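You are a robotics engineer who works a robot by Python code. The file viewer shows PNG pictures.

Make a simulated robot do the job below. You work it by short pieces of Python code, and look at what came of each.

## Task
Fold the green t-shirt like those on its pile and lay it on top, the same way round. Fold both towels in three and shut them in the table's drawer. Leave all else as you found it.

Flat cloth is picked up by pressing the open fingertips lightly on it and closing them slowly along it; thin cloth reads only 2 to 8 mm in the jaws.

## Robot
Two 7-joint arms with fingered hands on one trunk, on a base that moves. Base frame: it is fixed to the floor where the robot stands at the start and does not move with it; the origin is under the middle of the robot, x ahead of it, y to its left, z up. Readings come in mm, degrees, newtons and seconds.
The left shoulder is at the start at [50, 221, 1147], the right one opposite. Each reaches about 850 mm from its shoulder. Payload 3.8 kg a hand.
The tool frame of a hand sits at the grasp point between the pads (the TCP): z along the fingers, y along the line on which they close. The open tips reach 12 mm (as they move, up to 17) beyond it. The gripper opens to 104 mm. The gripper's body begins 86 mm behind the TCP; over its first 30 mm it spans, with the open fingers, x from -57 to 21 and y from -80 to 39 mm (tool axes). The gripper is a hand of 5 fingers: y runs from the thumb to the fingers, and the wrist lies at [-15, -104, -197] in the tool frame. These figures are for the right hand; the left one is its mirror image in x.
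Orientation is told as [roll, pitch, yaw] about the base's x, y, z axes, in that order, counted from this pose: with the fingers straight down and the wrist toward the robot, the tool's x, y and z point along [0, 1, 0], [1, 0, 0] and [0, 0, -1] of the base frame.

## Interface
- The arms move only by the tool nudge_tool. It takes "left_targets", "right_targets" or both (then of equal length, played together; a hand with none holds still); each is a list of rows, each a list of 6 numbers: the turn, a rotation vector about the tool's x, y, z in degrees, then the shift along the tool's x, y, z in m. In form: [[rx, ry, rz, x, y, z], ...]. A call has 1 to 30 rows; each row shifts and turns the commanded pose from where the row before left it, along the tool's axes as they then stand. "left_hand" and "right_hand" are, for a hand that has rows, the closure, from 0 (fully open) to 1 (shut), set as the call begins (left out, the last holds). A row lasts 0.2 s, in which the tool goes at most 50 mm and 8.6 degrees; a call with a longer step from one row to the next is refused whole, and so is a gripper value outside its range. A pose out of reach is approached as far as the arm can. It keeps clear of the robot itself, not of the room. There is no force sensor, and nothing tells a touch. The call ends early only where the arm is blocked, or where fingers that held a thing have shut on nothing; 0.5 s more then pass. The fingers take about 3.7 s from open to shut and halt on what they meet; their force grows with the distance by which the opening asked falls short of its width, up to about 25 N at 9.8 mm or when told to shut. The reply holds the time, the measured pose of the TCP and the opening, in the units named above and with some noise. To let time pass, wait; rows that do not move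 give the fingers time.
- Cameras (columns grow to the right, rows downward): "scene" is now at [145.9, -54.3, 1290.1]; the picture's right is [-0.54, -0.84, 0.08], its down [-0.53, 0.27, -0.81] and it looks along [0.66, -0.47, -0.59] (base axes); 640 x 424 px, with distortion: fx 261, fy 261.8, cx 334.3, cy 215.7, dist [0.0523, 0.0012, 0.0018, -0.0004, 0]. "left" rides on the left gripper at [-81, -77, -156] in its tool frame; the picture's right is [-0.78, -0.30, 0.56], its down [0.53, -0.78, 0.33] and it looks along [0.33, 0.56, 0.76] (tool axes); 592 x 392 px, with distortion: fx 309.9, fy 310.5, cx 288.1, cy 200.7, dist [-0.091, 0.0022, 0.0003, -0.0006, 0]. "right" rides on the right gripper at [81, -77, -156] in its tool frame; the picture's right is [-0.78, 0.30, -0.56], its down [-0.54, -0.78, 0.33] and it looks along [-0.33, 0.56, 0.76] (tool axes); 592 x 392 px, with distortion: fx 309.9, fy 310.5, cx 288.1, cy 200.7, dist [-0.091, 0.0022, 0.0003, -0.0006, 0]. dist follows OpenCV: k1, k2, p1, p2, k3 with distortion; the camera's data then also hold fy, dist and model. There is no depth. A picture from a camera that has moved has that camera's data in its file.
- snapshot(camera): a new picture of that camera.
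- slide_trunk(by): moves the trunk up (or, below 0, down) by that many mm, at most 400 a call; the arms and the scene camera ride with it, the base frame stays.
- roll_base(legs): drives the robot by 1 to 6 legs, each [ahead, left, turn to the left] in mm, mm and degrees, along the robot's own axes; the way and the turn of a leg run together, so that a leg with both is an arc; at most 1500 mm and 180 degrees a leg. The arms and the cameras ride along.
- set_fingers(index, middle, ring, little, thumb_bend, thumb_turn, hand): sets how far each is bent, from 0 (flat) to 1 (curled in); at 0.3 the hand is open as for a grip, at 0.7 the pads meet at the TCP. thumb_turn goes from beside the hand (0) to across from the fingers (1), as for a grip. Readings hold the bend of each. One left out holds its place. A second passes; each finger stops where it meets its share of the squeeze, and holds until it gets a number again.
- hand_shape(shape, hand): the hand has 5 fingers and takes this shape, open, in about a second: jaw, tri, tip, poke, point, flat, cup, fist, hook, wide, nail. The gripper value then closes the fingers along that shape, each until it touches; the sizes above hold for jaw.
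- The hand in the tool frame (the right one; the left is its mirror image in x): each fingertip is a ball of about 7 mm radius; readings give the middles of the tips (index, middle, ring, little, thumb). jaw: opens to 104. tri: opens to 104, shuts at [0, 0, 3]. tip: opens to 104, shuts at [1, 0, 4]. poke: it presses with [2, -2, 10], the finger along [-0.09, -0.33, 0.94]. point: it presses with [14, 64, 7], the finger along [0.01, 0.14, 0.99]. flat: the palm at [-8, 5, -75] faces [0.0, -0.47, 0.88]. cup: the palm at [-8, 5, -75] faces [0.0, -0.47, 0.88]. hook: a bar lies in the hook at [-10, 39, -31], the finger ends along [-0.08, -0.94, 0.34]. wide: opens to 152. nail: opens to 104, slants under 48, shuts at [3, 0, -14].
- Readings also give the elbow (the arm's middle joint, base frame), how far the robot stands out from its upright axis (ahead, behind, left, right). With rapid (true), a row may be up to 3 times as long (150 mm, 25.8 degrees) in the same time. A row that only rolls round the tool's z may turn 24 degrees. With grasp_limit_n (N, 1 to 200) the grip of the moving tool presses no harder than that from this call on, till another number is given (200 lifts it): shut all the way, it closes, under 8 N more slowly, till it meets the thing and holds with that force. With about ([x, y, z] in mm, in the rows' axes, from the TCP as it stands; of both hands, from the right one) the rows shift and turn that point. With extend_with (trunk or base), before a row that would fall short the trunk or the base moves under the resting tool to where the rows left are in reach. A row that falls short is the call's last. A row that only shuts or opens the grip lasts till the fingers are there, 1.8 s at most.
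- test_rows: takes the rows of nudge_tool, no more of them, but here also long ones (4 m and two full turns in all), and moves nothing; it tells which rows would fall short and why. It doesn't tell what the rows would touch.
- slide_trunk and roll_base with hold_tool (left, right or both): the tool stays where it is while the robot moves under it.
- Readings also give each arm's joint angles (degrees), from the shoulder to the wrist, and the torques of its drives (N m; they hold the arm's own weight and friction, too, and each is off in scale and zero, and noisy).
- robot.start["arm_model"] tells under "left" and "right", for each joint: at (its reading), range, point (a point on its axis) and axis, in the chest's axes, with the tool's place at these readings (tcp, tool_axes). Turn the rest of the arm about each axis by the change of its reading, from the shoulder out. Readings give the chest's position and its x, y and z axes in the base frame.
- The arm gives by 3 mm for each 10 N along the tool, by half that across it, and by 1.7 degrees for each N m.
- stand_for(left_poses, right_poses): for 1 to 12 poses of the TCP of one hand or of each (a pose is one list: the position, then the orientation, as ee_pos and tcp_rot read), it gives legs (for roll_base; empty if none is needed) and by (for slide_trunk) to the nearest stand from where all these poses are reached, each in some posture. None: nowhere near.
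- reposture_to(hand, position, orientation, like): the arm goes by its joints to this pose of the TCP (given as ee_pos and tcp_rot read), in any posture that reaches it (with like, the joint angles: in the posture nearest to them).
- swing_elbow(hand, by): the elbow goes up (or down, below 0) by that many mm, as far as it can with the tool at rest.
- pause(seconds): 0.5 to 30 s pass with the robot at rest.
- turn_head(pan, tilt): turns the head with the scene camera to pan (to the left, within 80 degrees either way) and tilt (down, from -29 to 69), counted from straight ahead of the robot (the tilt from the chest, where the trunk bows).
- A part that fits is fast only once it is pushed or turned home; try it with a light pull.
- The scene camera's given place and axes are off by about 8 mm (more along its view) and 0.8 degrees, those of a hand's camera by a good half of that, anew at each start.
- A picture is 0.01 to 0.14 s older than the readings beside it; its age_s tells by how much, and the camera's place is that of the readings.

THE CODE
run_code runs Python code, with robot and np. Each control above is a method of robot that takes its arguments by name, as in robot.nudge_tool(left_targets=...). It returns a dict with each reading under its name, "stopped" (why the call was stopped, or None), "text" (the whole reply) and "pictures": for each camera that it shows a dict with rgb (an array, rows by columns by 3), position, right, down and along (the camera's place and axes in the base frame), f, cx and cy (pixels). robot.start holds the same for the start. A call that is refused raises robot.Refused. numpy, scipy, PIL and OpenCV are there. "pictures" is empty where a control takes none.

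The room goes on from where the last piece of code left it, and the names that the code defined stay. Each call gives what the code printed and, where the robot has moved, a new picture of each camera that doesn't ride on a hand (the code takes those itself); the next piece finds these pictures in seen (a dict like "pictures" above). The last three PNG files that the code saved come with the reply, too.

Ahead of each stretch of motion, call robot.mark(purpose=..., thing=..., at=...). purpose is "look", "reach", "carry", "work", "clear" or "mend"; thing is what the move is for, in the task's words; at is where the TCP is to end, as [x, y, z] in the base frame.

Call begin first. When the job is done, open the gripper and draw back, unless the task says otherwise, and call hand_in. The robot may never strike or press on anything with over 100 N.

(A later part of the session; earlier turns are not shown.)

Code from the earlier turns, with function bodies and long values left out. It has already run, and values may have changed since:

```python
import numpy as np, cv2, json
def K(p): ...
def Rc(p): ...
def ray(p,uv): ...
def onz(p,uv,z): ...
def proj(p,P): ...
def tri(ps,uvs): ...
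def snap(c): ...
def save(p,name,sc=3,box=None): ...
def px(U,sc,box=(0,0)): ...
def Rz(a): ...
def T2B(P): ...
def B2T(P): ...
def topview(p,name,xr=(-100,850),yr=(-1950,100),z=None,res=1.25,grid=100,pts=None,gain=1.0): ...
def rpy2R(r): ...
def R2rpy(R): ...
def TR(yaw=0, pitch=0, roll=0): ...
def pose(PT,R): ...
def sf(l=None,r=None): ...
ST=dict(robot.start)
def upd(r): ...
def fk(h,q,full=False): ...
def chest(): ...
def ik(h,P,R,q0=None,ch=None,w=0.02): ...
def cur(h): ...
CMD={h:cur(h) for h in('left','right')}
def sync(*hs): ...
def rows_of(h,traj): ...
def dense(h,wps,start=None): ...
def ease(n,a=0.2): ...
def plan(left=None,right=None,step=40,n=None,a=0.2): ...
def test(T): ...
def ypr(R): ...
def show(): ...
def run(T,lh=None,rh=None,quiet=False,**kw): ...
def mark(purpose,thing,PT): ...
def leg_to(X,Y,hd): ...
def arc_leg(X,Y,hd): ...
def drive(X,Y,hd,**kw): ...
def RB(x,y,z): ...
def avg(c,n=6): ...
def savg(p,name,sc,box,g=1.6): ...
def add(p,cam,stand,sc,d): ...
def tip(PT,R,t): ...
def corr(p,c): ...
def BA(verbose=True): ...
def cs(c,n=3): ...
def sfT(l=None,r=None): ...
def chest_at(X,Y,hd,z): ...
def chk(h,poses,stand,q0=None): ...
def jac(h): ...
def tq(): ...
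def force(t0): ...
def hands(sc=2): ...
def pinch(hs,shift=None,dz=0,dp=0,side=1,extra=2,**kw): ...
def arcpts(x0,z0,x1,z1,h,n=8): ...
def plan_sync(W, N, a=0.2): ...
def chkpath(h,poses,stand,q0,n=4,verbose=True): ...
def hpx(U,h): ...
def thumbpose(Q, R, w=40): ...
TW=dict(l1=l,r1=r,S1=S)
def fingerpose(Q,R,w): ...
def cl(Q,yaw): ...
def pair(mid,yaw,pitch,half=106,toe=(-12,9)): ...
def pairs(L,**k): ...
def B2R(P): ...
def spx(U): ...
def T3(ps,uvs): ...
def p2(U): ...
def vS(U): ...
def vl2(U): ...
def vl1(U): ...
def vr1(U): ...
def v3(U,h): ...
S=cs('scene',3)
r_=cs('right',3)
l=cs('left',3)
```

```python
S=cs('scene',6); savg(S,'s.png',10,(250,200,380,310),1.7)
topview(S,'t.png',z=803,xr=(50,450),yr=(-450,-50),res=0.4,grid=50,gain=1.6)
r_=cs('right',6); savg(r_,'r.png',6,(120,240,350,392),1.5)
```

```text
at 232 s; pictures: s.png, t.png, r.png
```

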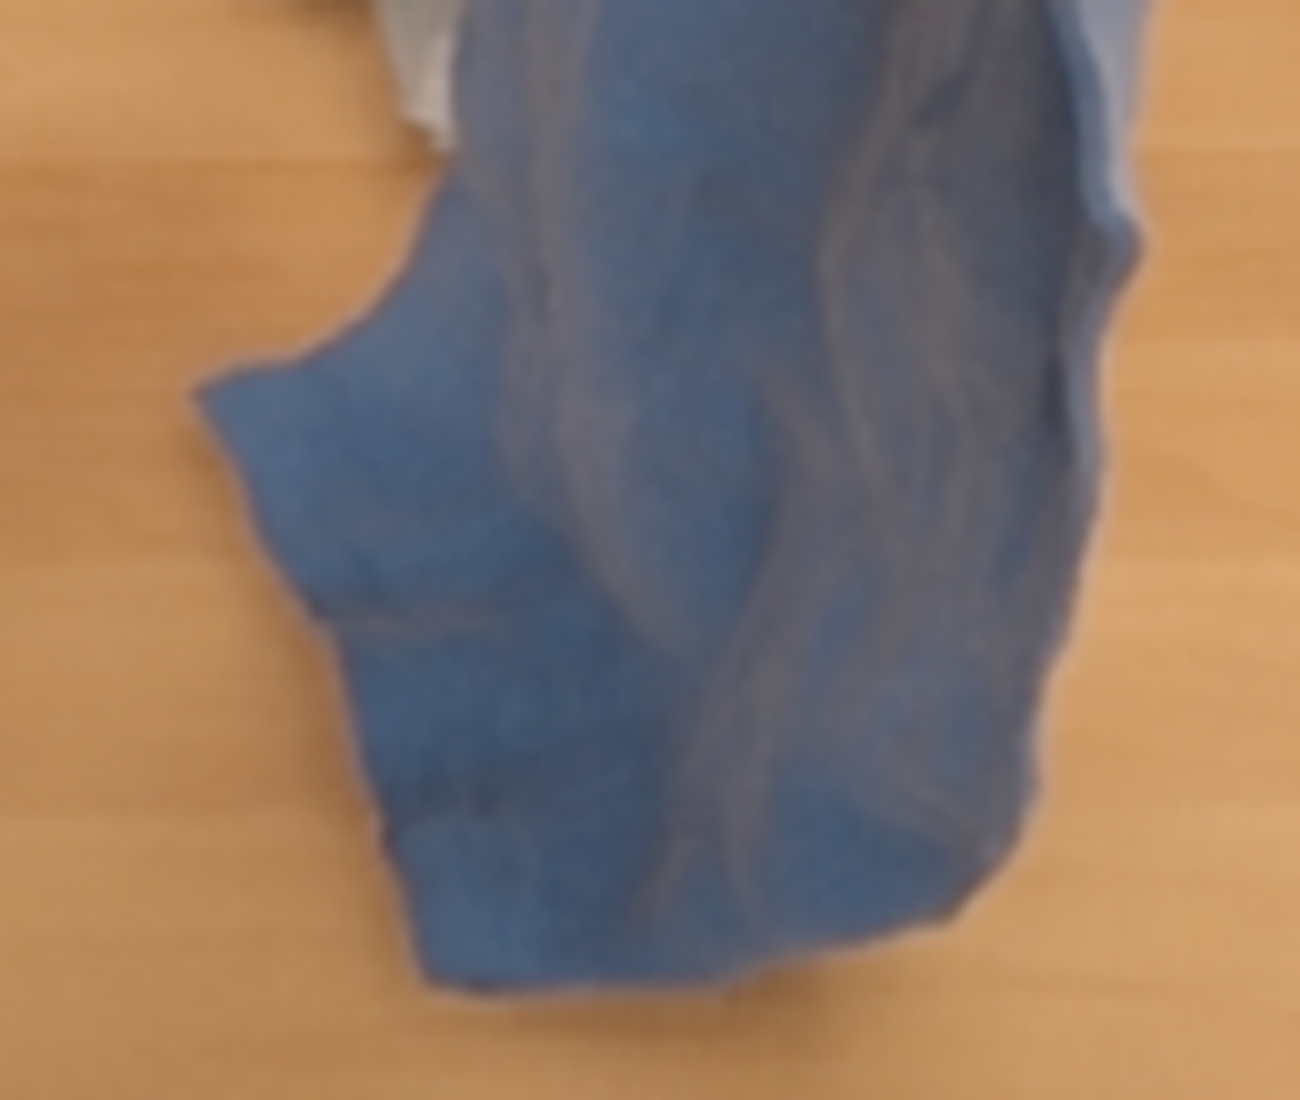

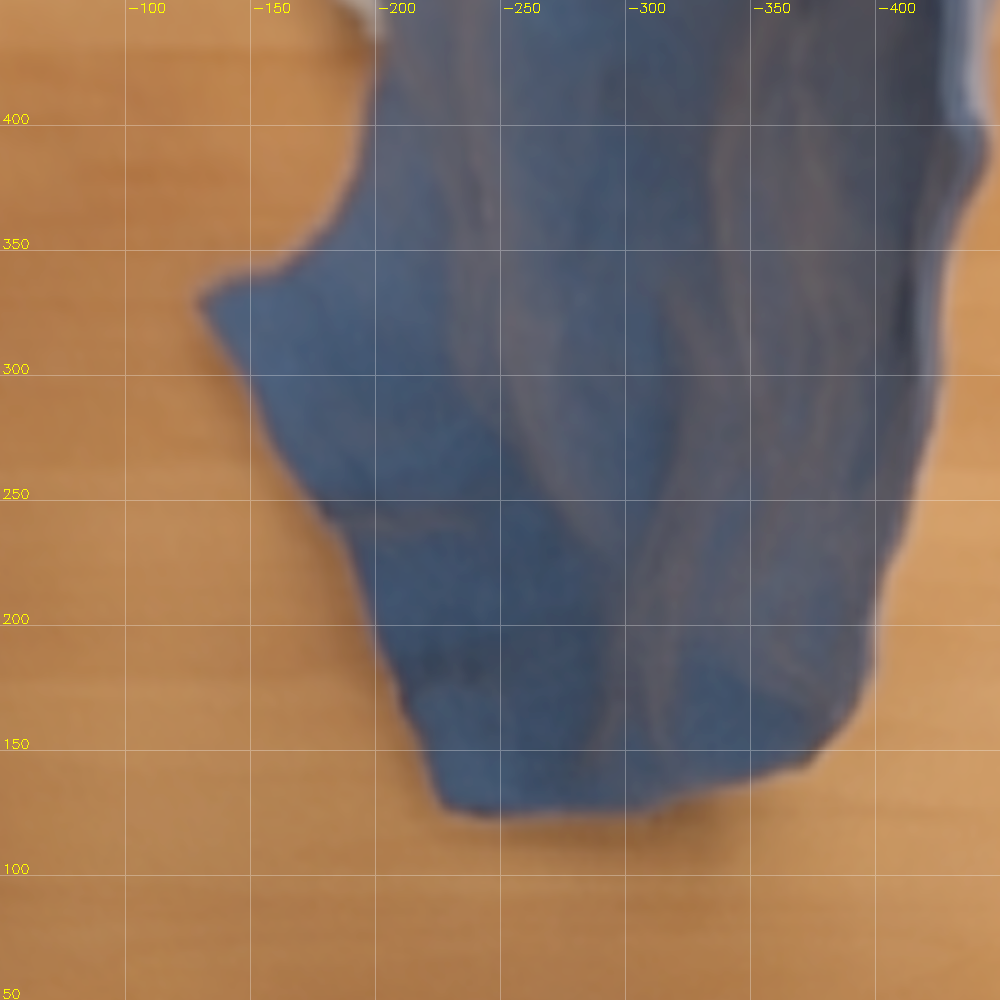

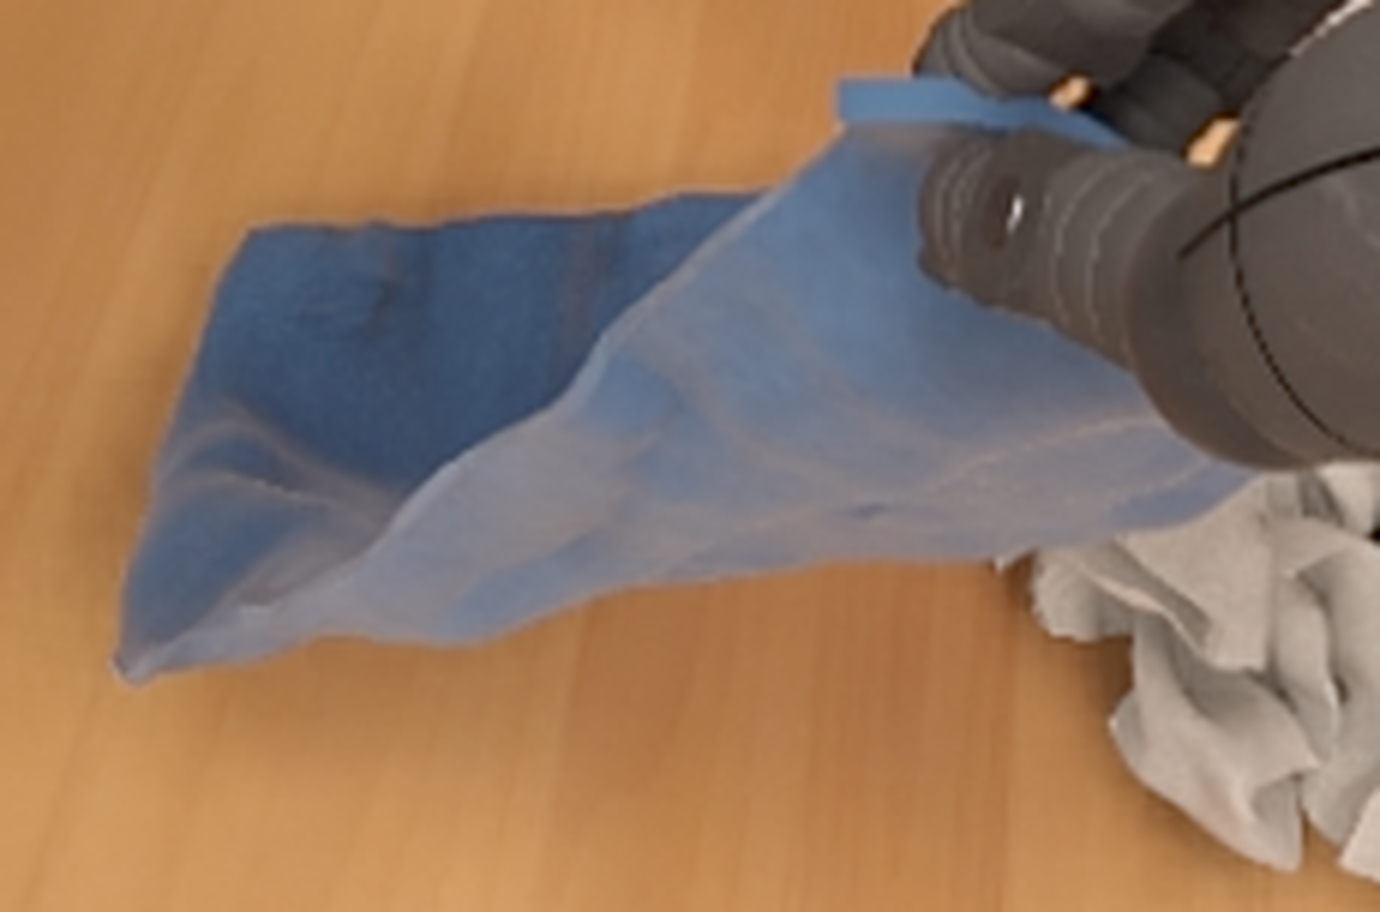

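```python
l=cs('left',4); savg(l,'l.png',6,(260,220,480,392),1.5); savg(S,'s.png',14,(300,105,385,210),1.7)
```

```text
at 232 s; pictures: l.png, s.png
```

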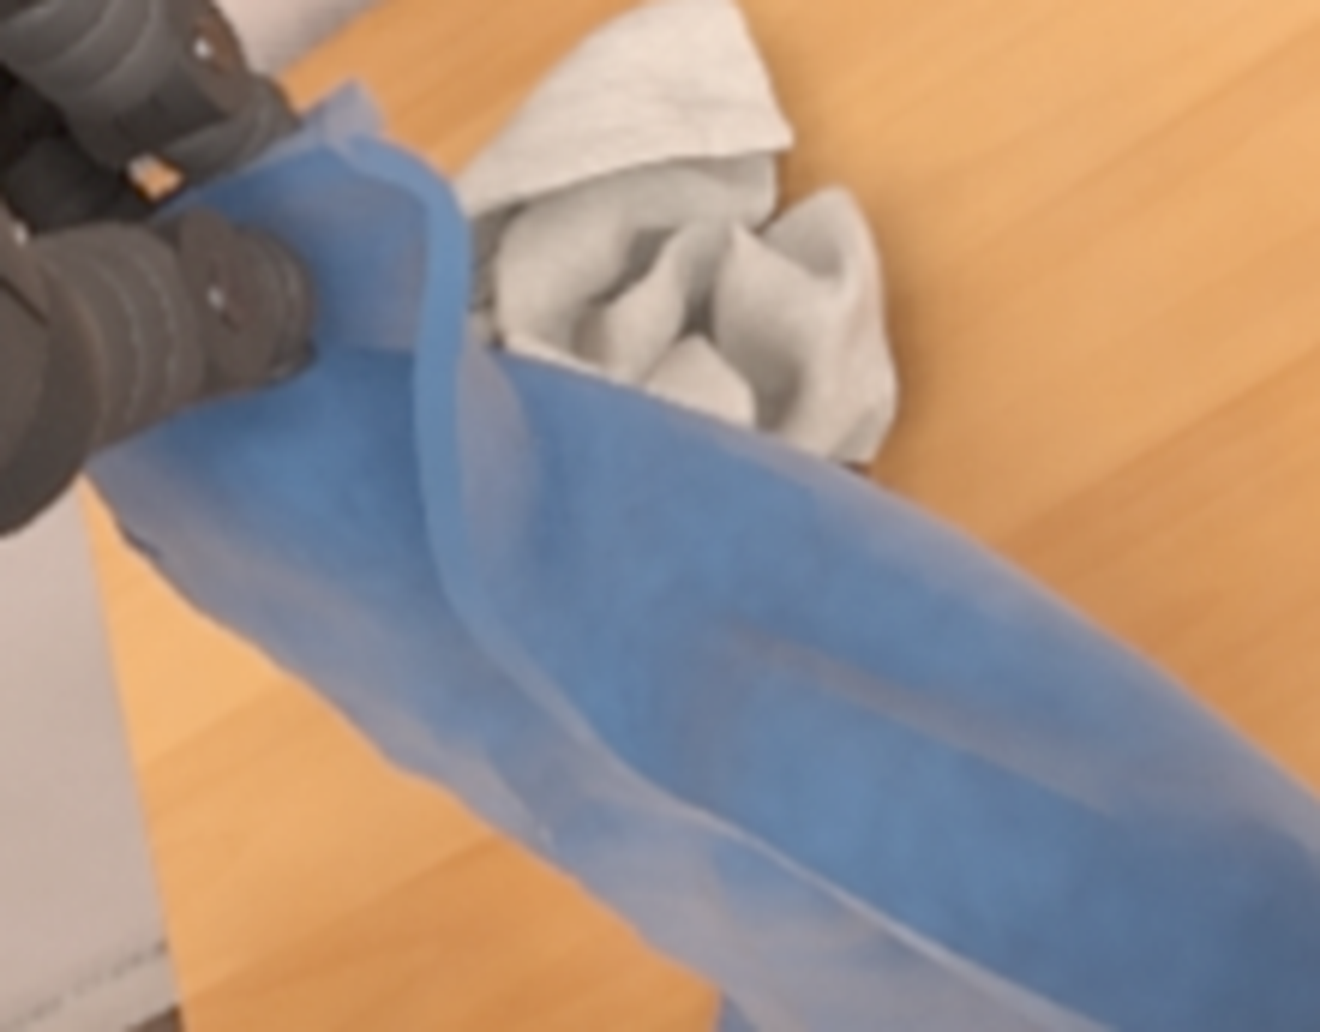

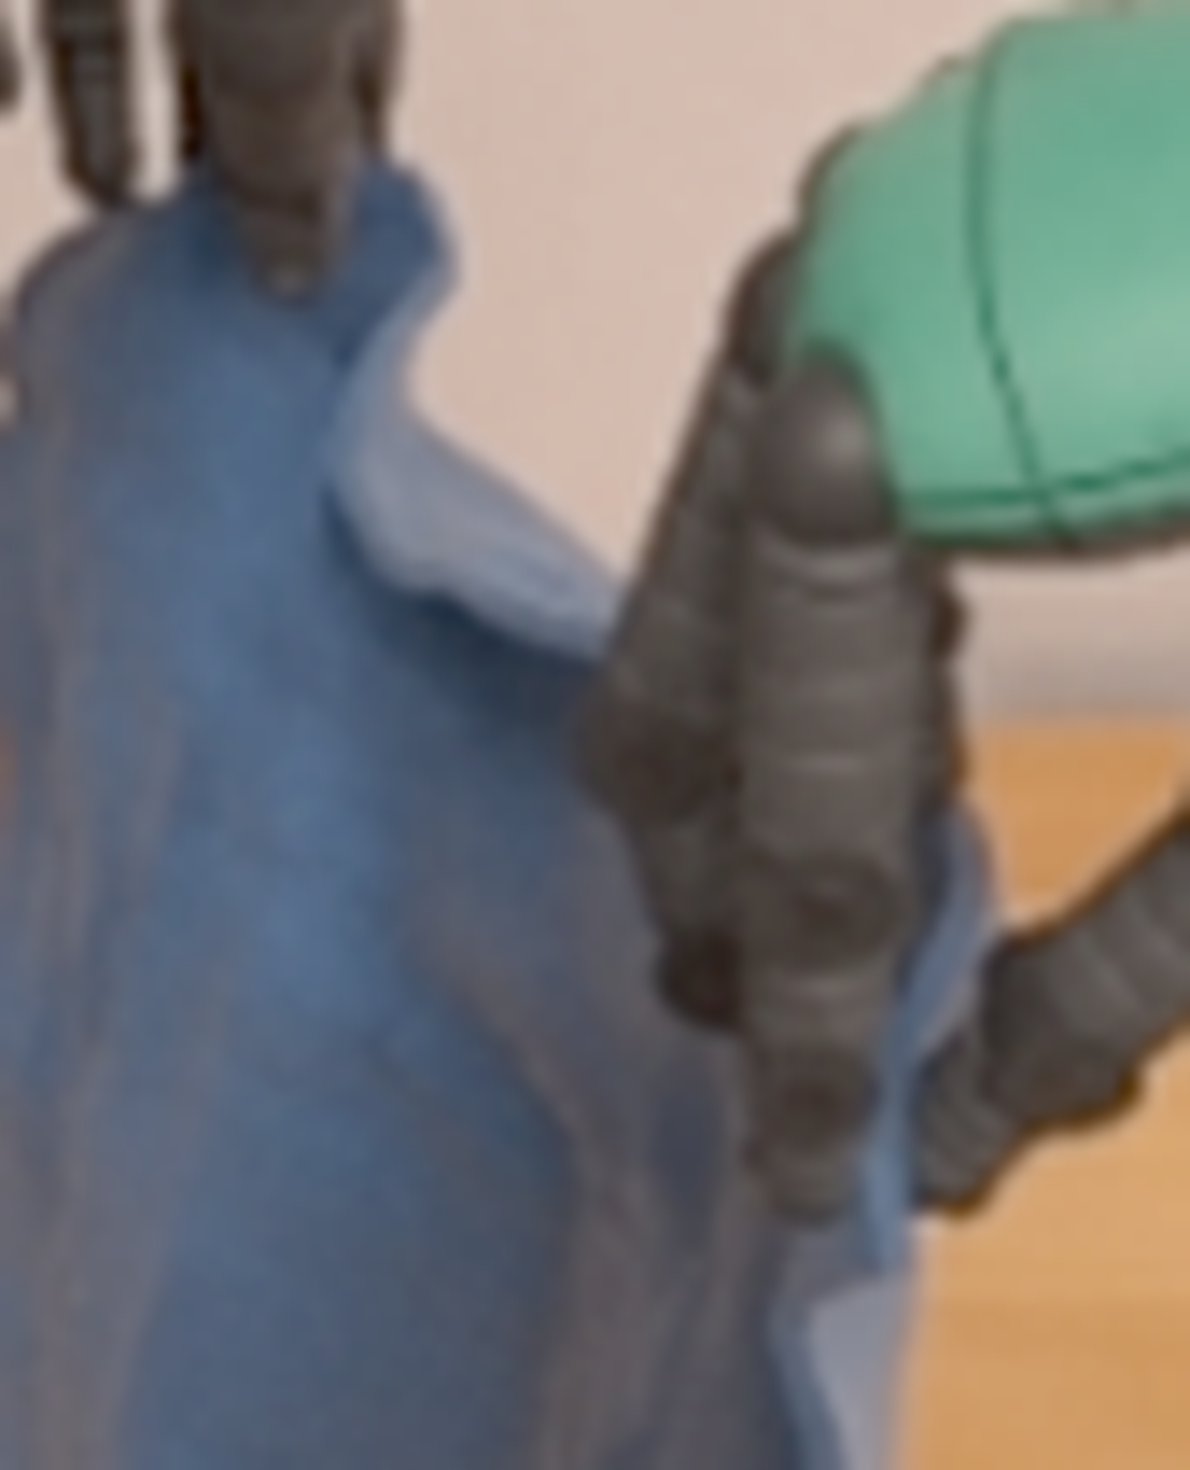

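```python
def curve3(pa,Ua,pb,Ub):
    Ub=np.array(Ub,float); s=np.r_[0,np.cumsum(np.linalg.norm(np.diff(Ub,axis=0),axis=1))]
    D=np.array([np.interp(np.linspace(0,s[-1],200),s,Ub[:,k]) for k in (0,1)]).T
    out=[]
    for u in Ua:
        c=[T3([pa,pb],[u,d]) for d in D]; e=[np.max(np.abs(x[1])) for x in c]; i=int(np.argmin(e)); out.append(c[i][0]); print(np.round(c[i][0]),i,round(e[i],2))
    return np.array(out)
Us=[px(u,14,(300,105)) for u in [(400,175),(440,270),(375,370),(335,460),(370,550),(430,590),(520,630),(600,655)]]
Ul=[px(u,6,(260,220)) for u in [(345,150),(410,175),(450,230),(437,400),(440,530),(470,620),(560,720),(650,795),(780,860),(1090,1030)]]
C=curve3(S,Us,l,Ul)
print(np.linalg.norm(np.diff(C,axis=0),axis=1).round())
```

```text
[ 308. -336. 1234.] 0 1.7
[ 303. -341. 1223.] 17 0.0
[ 295. -331. 1212.] 42 0.0
[ 347. -322. 1165.] 21 0.1
[ 253. -331. 1210.] 112 0.0
[ 241. -340. 1211.] 136 0.0
[ 226. -352. 1215.] 171 0.1
[ 216. -361. 1219.] 199 1.2
[ 12.  17.  71. 105.  15.  19.  15.]
at 232 s; pictures: none, as the robot has not moved
```

```python
W={'left':[((322,-316,1400),TR(-10,42))],'right':[((113,-392,1400),TR(84,36))]}
T=plan_sync(W,9); r=test(T)
mark('work','blue towel',W['left'][-1][0])
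if 'every row' in r['text']:
    run(T); import time; time.sleep(1.5)
    S=cs('scene',3); savg(S,'s.png',3,(120,0,560,424),1.5); r_=cs('right',3); l=cs('left',3); savg(r_,'r.png',2,(0,0,592,392),1.4); savg(l,'l.png',2,(0,0,592,392),1.4); TW['S8']=S; TW['r8']=r_; TW['l8']=l
```

```text
every row is in reach
left fingertips at the last pose, as now bent (base frame): [[969.0, -404.0, 1403.0], [977.0, -387.0, 1401.0], [979.0, -370.0, 1401.0], [980.0, -353.0, 1411.0], [961.0, -393.0, 1393.0]]
right fingertips at the last pose, as now bent (base frame): [[740.0, -388.0, 1401.0], [756.0, -396.0, 1400.0], [768.0, -408.0, 1401.0], [779.0, -420.0, 1412.0], [741.0, -400.0, 1394.0]]
left T [ 322.1 -315.7 1401.5] ypr [-9.8 41.7 -0.3] err [0.1 0.3 1.5] w 0.0 q [ 56.  14. -34. 108.   7. -75.  34.] elb [ -10.  -70. 1246.]
right T [ 112.6 -391.4 1401.6] ypr [83.8 35.6  0.2] err [-0.4  0.6  1.6] w 0.0 q [ 53.  41. -22. 115. 110. -70. -23.] elb [ -62. -753. 1269.]
t 234.7 base T [-270.2 -348.2] 0.1 chest [-301.  -348.6 1383.8] bow 0.0 [-454.0, 3.0] None
at 237 s; pictures: scene, s.png, r.png, l.png
```

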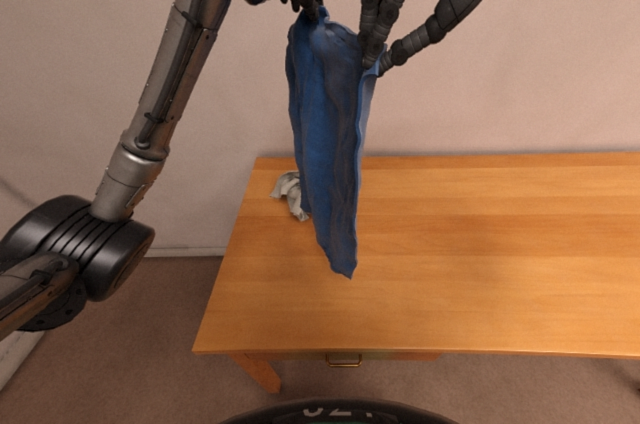

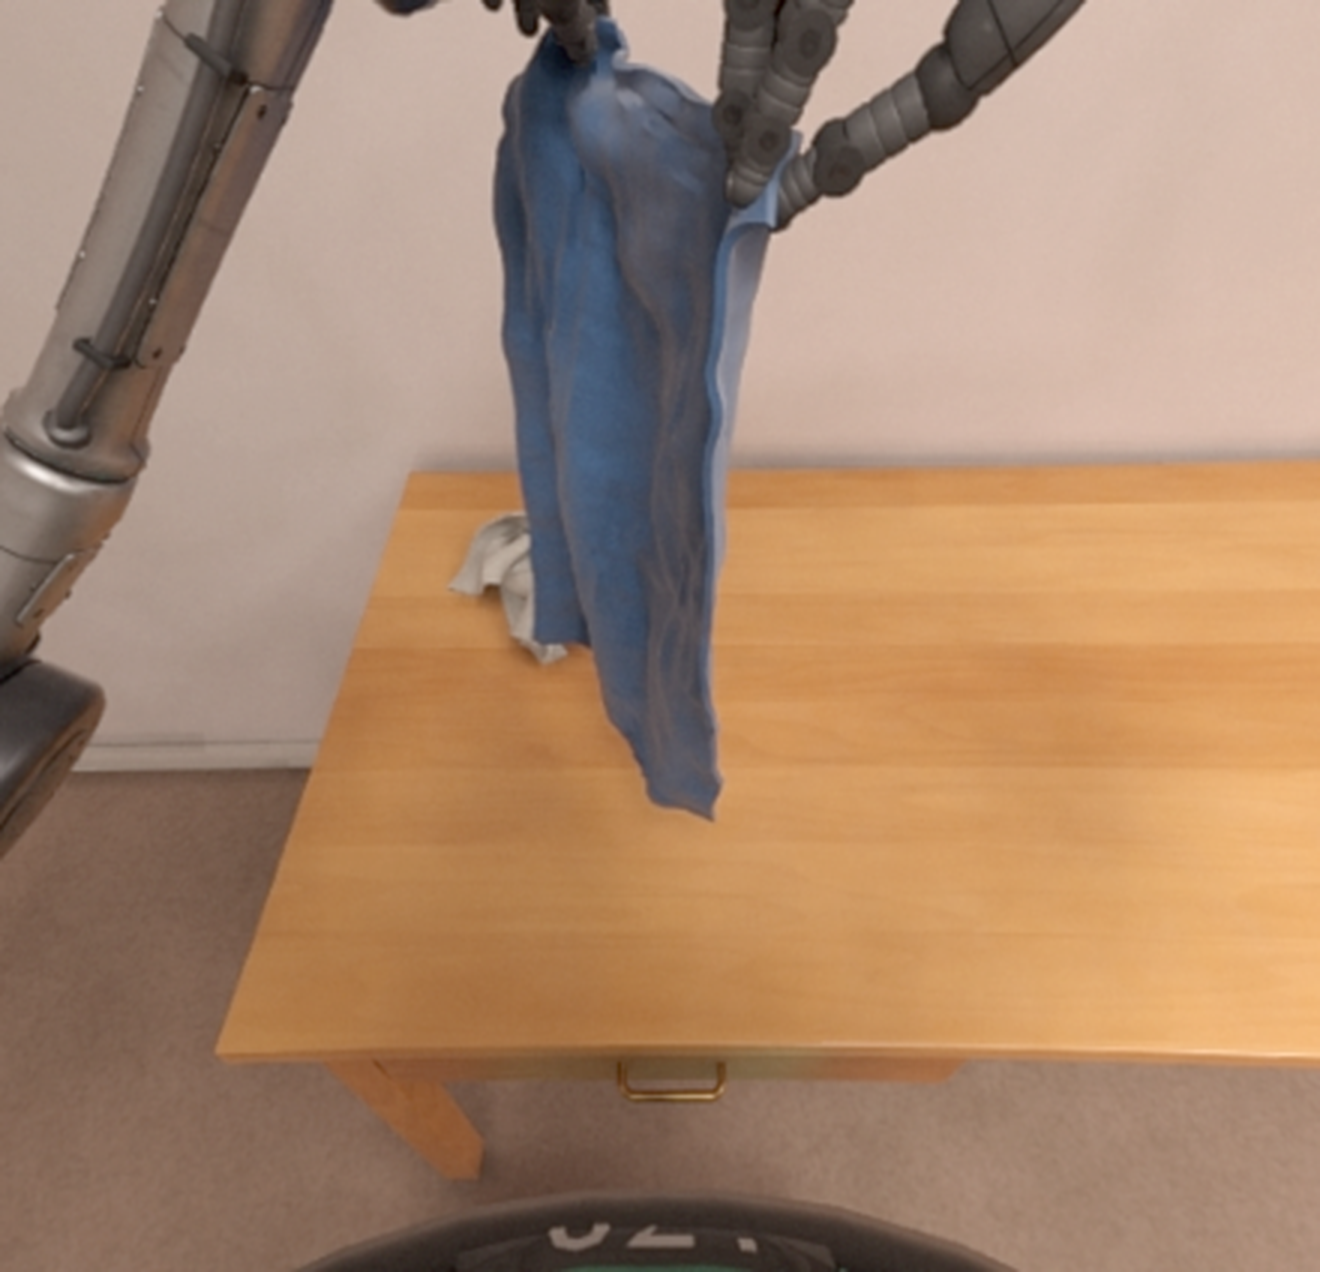

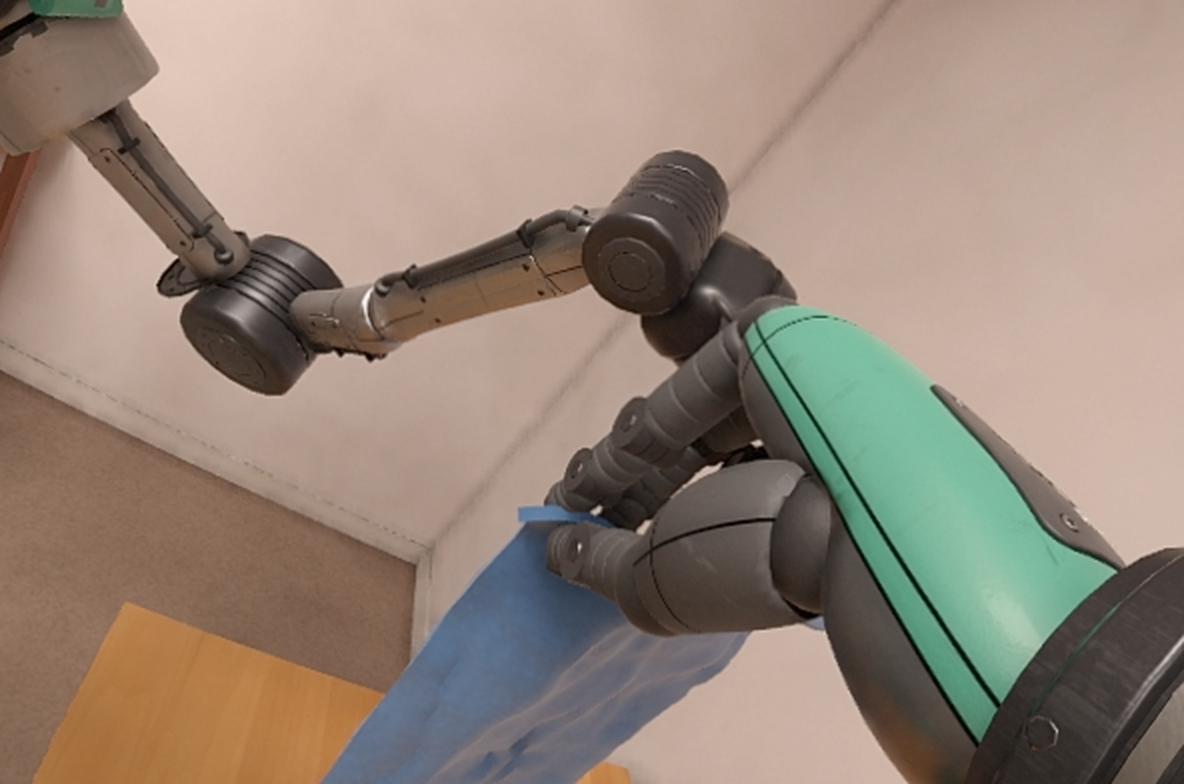

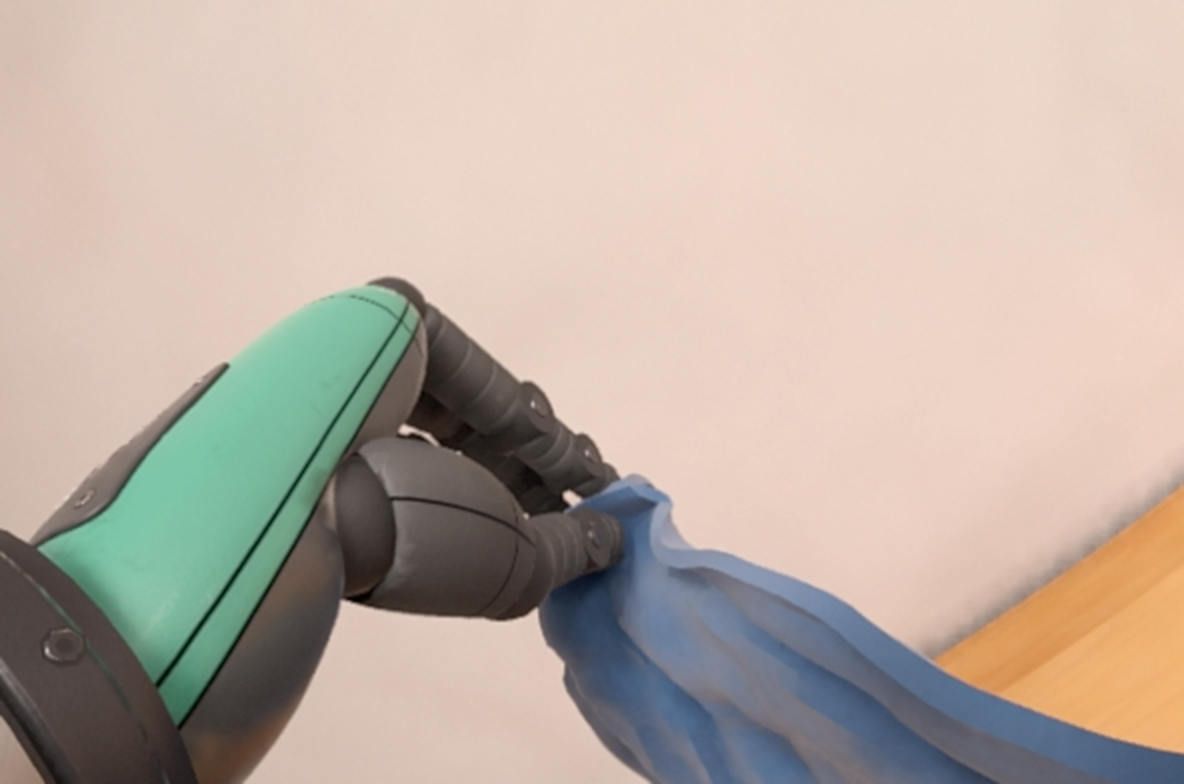

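```python
def onX(p,uv,X):
    a=B2T(onz(p,uv,900.)); c=B2T(np.array(p['position'])); return c+(a-c)*(X-c[0])/(a[0]-c[0])
for X in (90,110,130): print(onX(S,px((715,820),3,(120,0)),X).round())
for X in (330,350,370): print(onX(S,px((535,640),3,(120,0)),X).round())
```

```text
[[  90. -278. 1345.]]
[[ 110. -273. 1334.]]
[[ 130. -268. 1323.]]
[[  330. -1632.  1213.]]
[[  350. -1682.  1202.]]
[[  370. -1731.  1191.]]
at 237 s; pictures: none, as the robot has not moved
```

```python
def onX(p,uv,X):
    a=B2T(onz(p,uv,900.)).ravel(); c=B2T(np.array(p['position'])); return c+(a-c)*(X-c[0])/(a[0]-c[0])
for X in (90,110,130): print(onX(S,px((715,820),3,(120,0)),X).round())
for X in (330,350,370): print(onX(S,px((535,640),3,(120,0)),X).round())
st=(-255,-680,-20,1384)
PL=[((322,-316,1400),TR(-10,42)),((325,-470,1330),TR(-18,38)),((328,-680,1195),TR(-26,26)),((328,-880,1060),TR(-32,14))]
PR=[((113,-392,1400),TR(84,36)),((102,-510,1330),TR(82,30)),((98,-690,1195),TR(80,18)),((98,-880,1060),TR(78,6))]
chkpath('left',PL,st,ST['left_joint angles']); chkpath('right',PR,st,ST['right_joint angles'])
```

```text
[  90. -395. 1003.]
[ 110. -399.  967.]
[ 130. -402.  931.]
[ 330. -238.  927.]
[ 350. -234.  905.]
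[ 370. -230.  883.]
left [ 322. -316. 1400.] [-10.  42.  -0.] q [ 32.  28.  49. 119.  41. -91. -20.] e 0.1 0.0 elb [  22. -379. 1183.]
left [ 325. -470. 1330.] [-18.  38.  -0.] q [ 22.  14.  33. 130.  32. -85. -14.] e 0.0 0.0 elb [ -18. -442. 1134.]
left [ 328. -680. 1195.] [-26.  26.   0.] q [ 16.  -0.   2. 120.   7. -73.  -6.] e 0.0 0.0 elb [ -66. -514. 1112.]
left [ 328. -880. 1060.] [-32.  14.   0.] q [ 27. -14. -12.  79. -10. -58.   4.] e 0.0 0.0 elb [ -49. -601. 1147.]
right [ 113. -392. 1400.] [84. 36.  0.] q [ 84. -20. -65.  73.  97. -44. -20.] e 0.1 0.0 elb [ -28. -865. 1370.]
right [ 102. -510. 1330.] [82. 30.  0.] q [ 78.   2. -68.  97.  95. -47. -16.] e 0.0 0.0 elb [ -44. -976. 1331.]
right [  98. -690. 1195.] [80. 18.  0.] q [ 66.  30. -70. 109.  99. -54. -33.] e 0.0 0.0 elb [ -129. -1092.  1285.]
right [  98. -880. 1060.] [78.  6.  0.] q [ 57.  48. -72. 100. 103. -61. -59.] e 0.0 0.0 elb [ -212. -1141.  1274.]
at 237 s; pictures: none, as the robot has not moved
```

```python
mark('work','blue towel',CMD['left'][0])
r=drive(-255,-680,-20,hold_tool='both'); print(r['stopped'])
sync()
W={'left':[((326,-450,1335),TR(-18,38)),((329,-660,1200),TR(-26,26)),((329,-880,1055),TR(-32,12))],
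   'right':[((103,-485,1335),TR(82,30)),((99,-665,1200),TR(80,18)),((99,-880,1055),TR(78,5))]}
T=plan_sync(W,24); r=test(T)
```

```text
left T [ 320.9 -312.2 1400.8] ypr [-9.4 41.7 -0.1] err [-1.1  3.8  0.8] w 0.0 q [  8.  45.  50. 118.  55. -74.  -4.] elb [ -54. -280. 1199.]
right T [ 112.2 -388.5 1401.7] ypr [84.3 35.7  0. ] err [-0.8  3.5  1.7] w 0.0 q [ 79. -24. -58.  72.  88. -50. -20.] elb [ -31. -846. 1348.]
t 244.5 base T [-254.9 -679.9] -19.3 chest [-282.5 -669.9 1383.2] bow 0.0 [-454.0, 3.0] None
None
every row is in reach
left fingertips at the last pose, as now bent (base frame): [[787.0, -941.0, 1052.0], [801.0, -928.0, 1052.0], [809.0, -913.0, 1054.0], [820.0, -902.0, 1067.0], [782.0, -925.0, 1050.0]]
right fingertips at the last pose, as now bent (base frame): [[567.0, -847.0, 1051.0], [583.0, -857.0, 1051.0], [594.0, -869.0, 1054.0], [607.0, -877.0, 1067.0], [566.0, -862.0, 1051.0]]
at 245 s; pictures: scene
```

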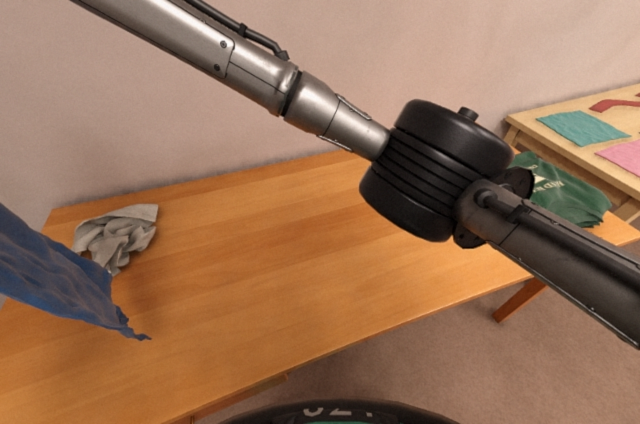

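```python
S=cs('scene',3); TW['S9']=S
print(T3([TW['S8'],S],[px((715,820),3,(120,0)),(151,338)]))
mark('work','blue towel',W['left'][-1][0])
run(T); time.sleep(0.8)
S=cs('scene',3); savg(S,'s.png',2,(0,0,640,424),1.4); topview(S,'t.png',z=803,xr=(-50,600),yr=(-1100,-250),res=0.7,grid=50,gain=1.5); hands()
```

```text
(array([ 137.8, -404.7,  905.3]), [5.9, 5.9])
left T [ 329.2 -880.5 1055.2] ypr [-31.9  12.4   0. ] err [ 0.2 -0.5  0.2] w 0.0 q [ 43.  11. -46.  77.  11. -58.  34.] elb [  41. -515. 1184.]
right T [  98.3 -880.6 1054.8] ypr [78.   5.1  0.2] err [-0.7 -0.6 -0.2] w 0.0 q [ 64.  49. -81. 100. 108. -56. -60.] elb [ -203. -1147.  1295.]
t 250.8 base T [-254.9 -679.9] -19.3 chest [-282.4 -671.  1383.1] bow 0.0 [-454.0, 3.0] None
at 252 s; pictures: scene, s.png, t.png, h.png
```

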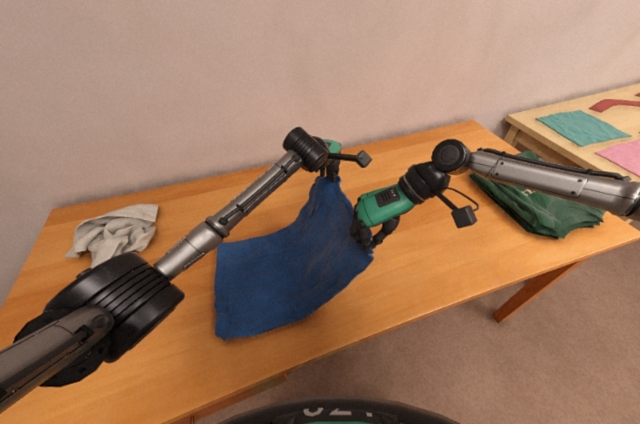

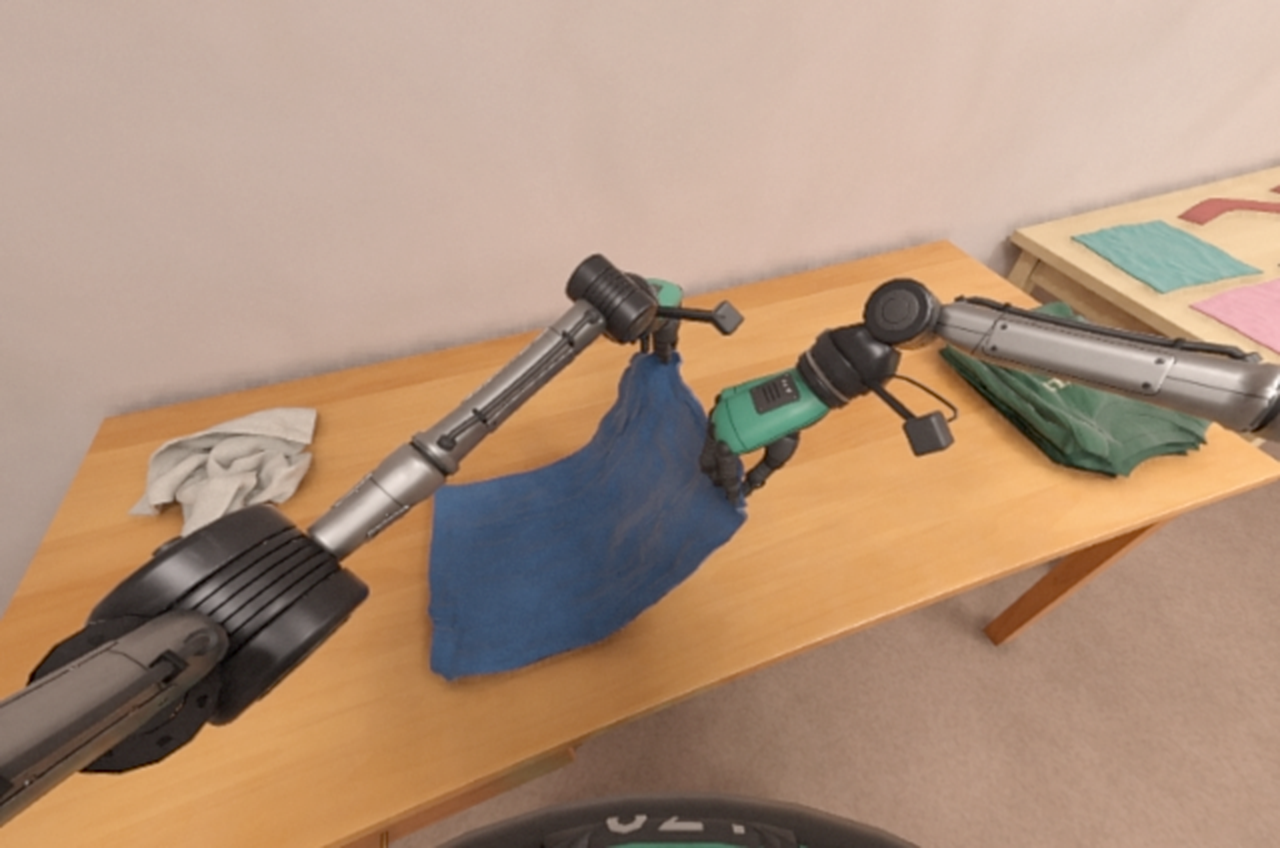

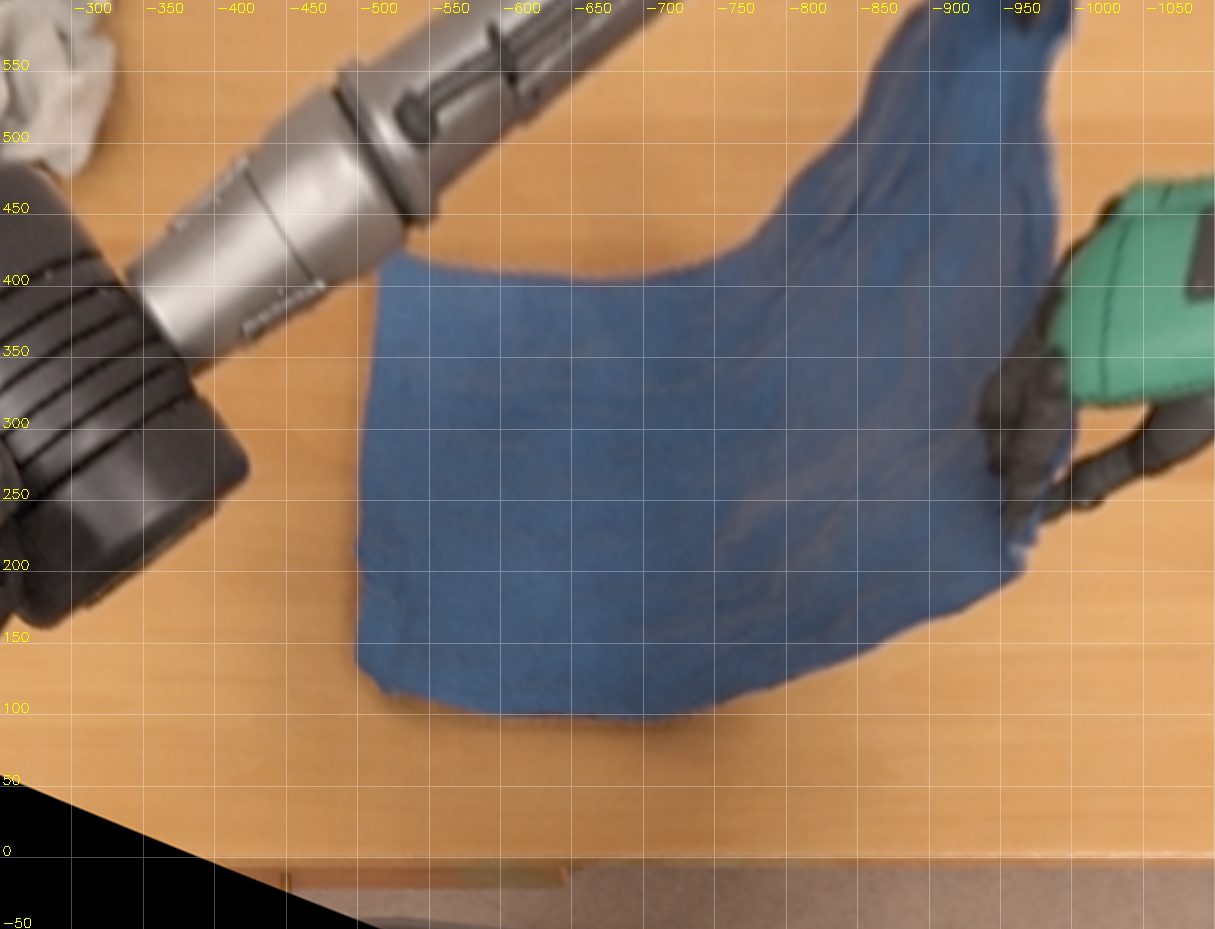

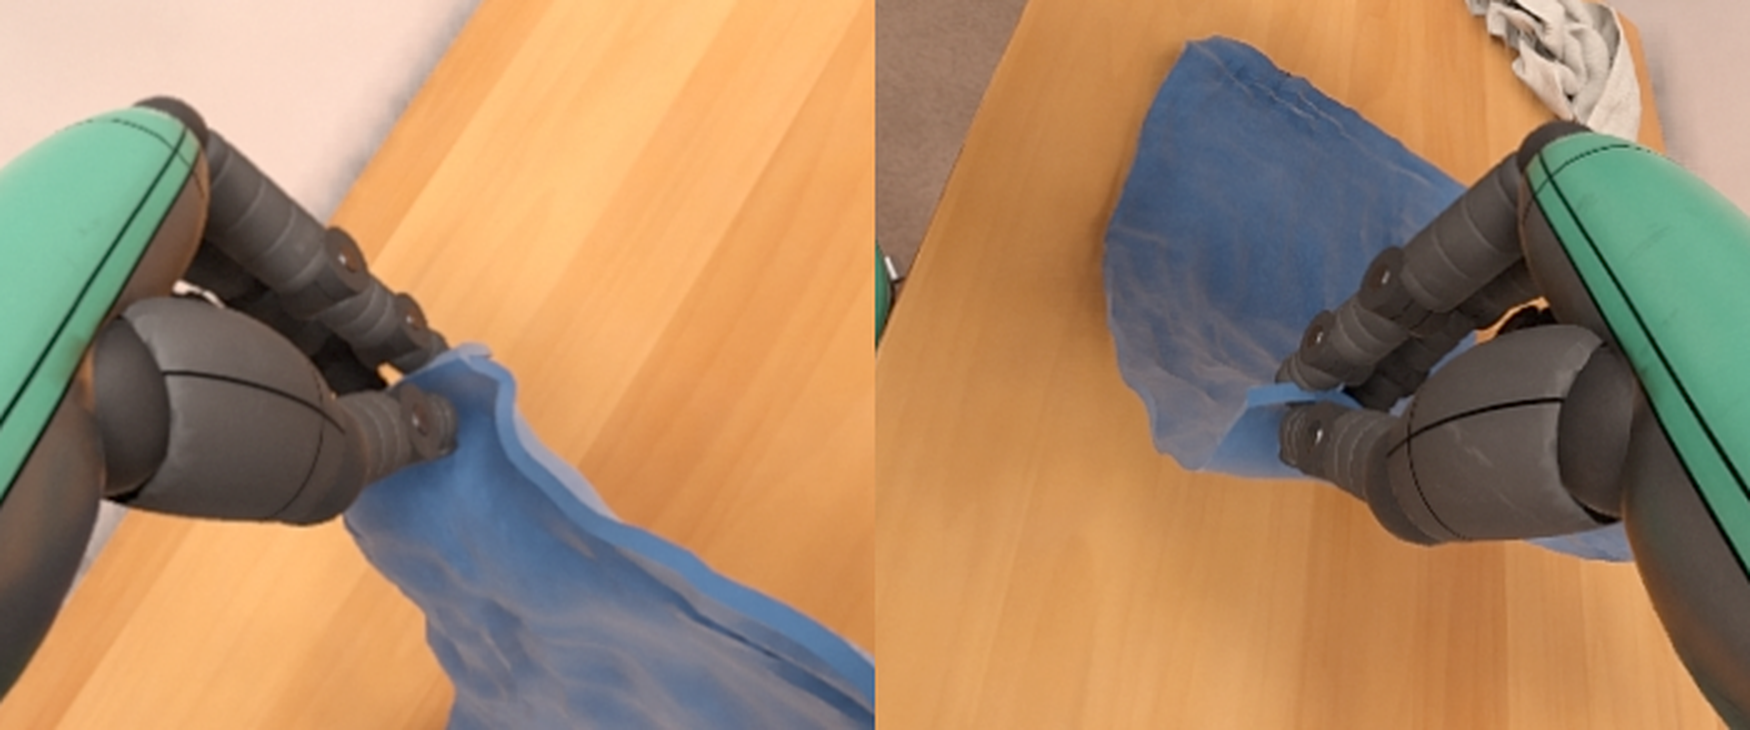

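```python
S=cs('scene',6); r_=cs('right',6); TW['S10']=S; TW['r10']=r_
savg(r_,'r.png',10,(200,95,340,190),1.7); savg(S,'s.png',12,(190,230,300,350),1.8)
topview(r_,'t.png',z=803,xr=(40,400),yr=(-800,-440),res=0.35,grid=20,gain=1.6)
```

```text
at 252 s; pictures: r.png, s.png, t.png
```

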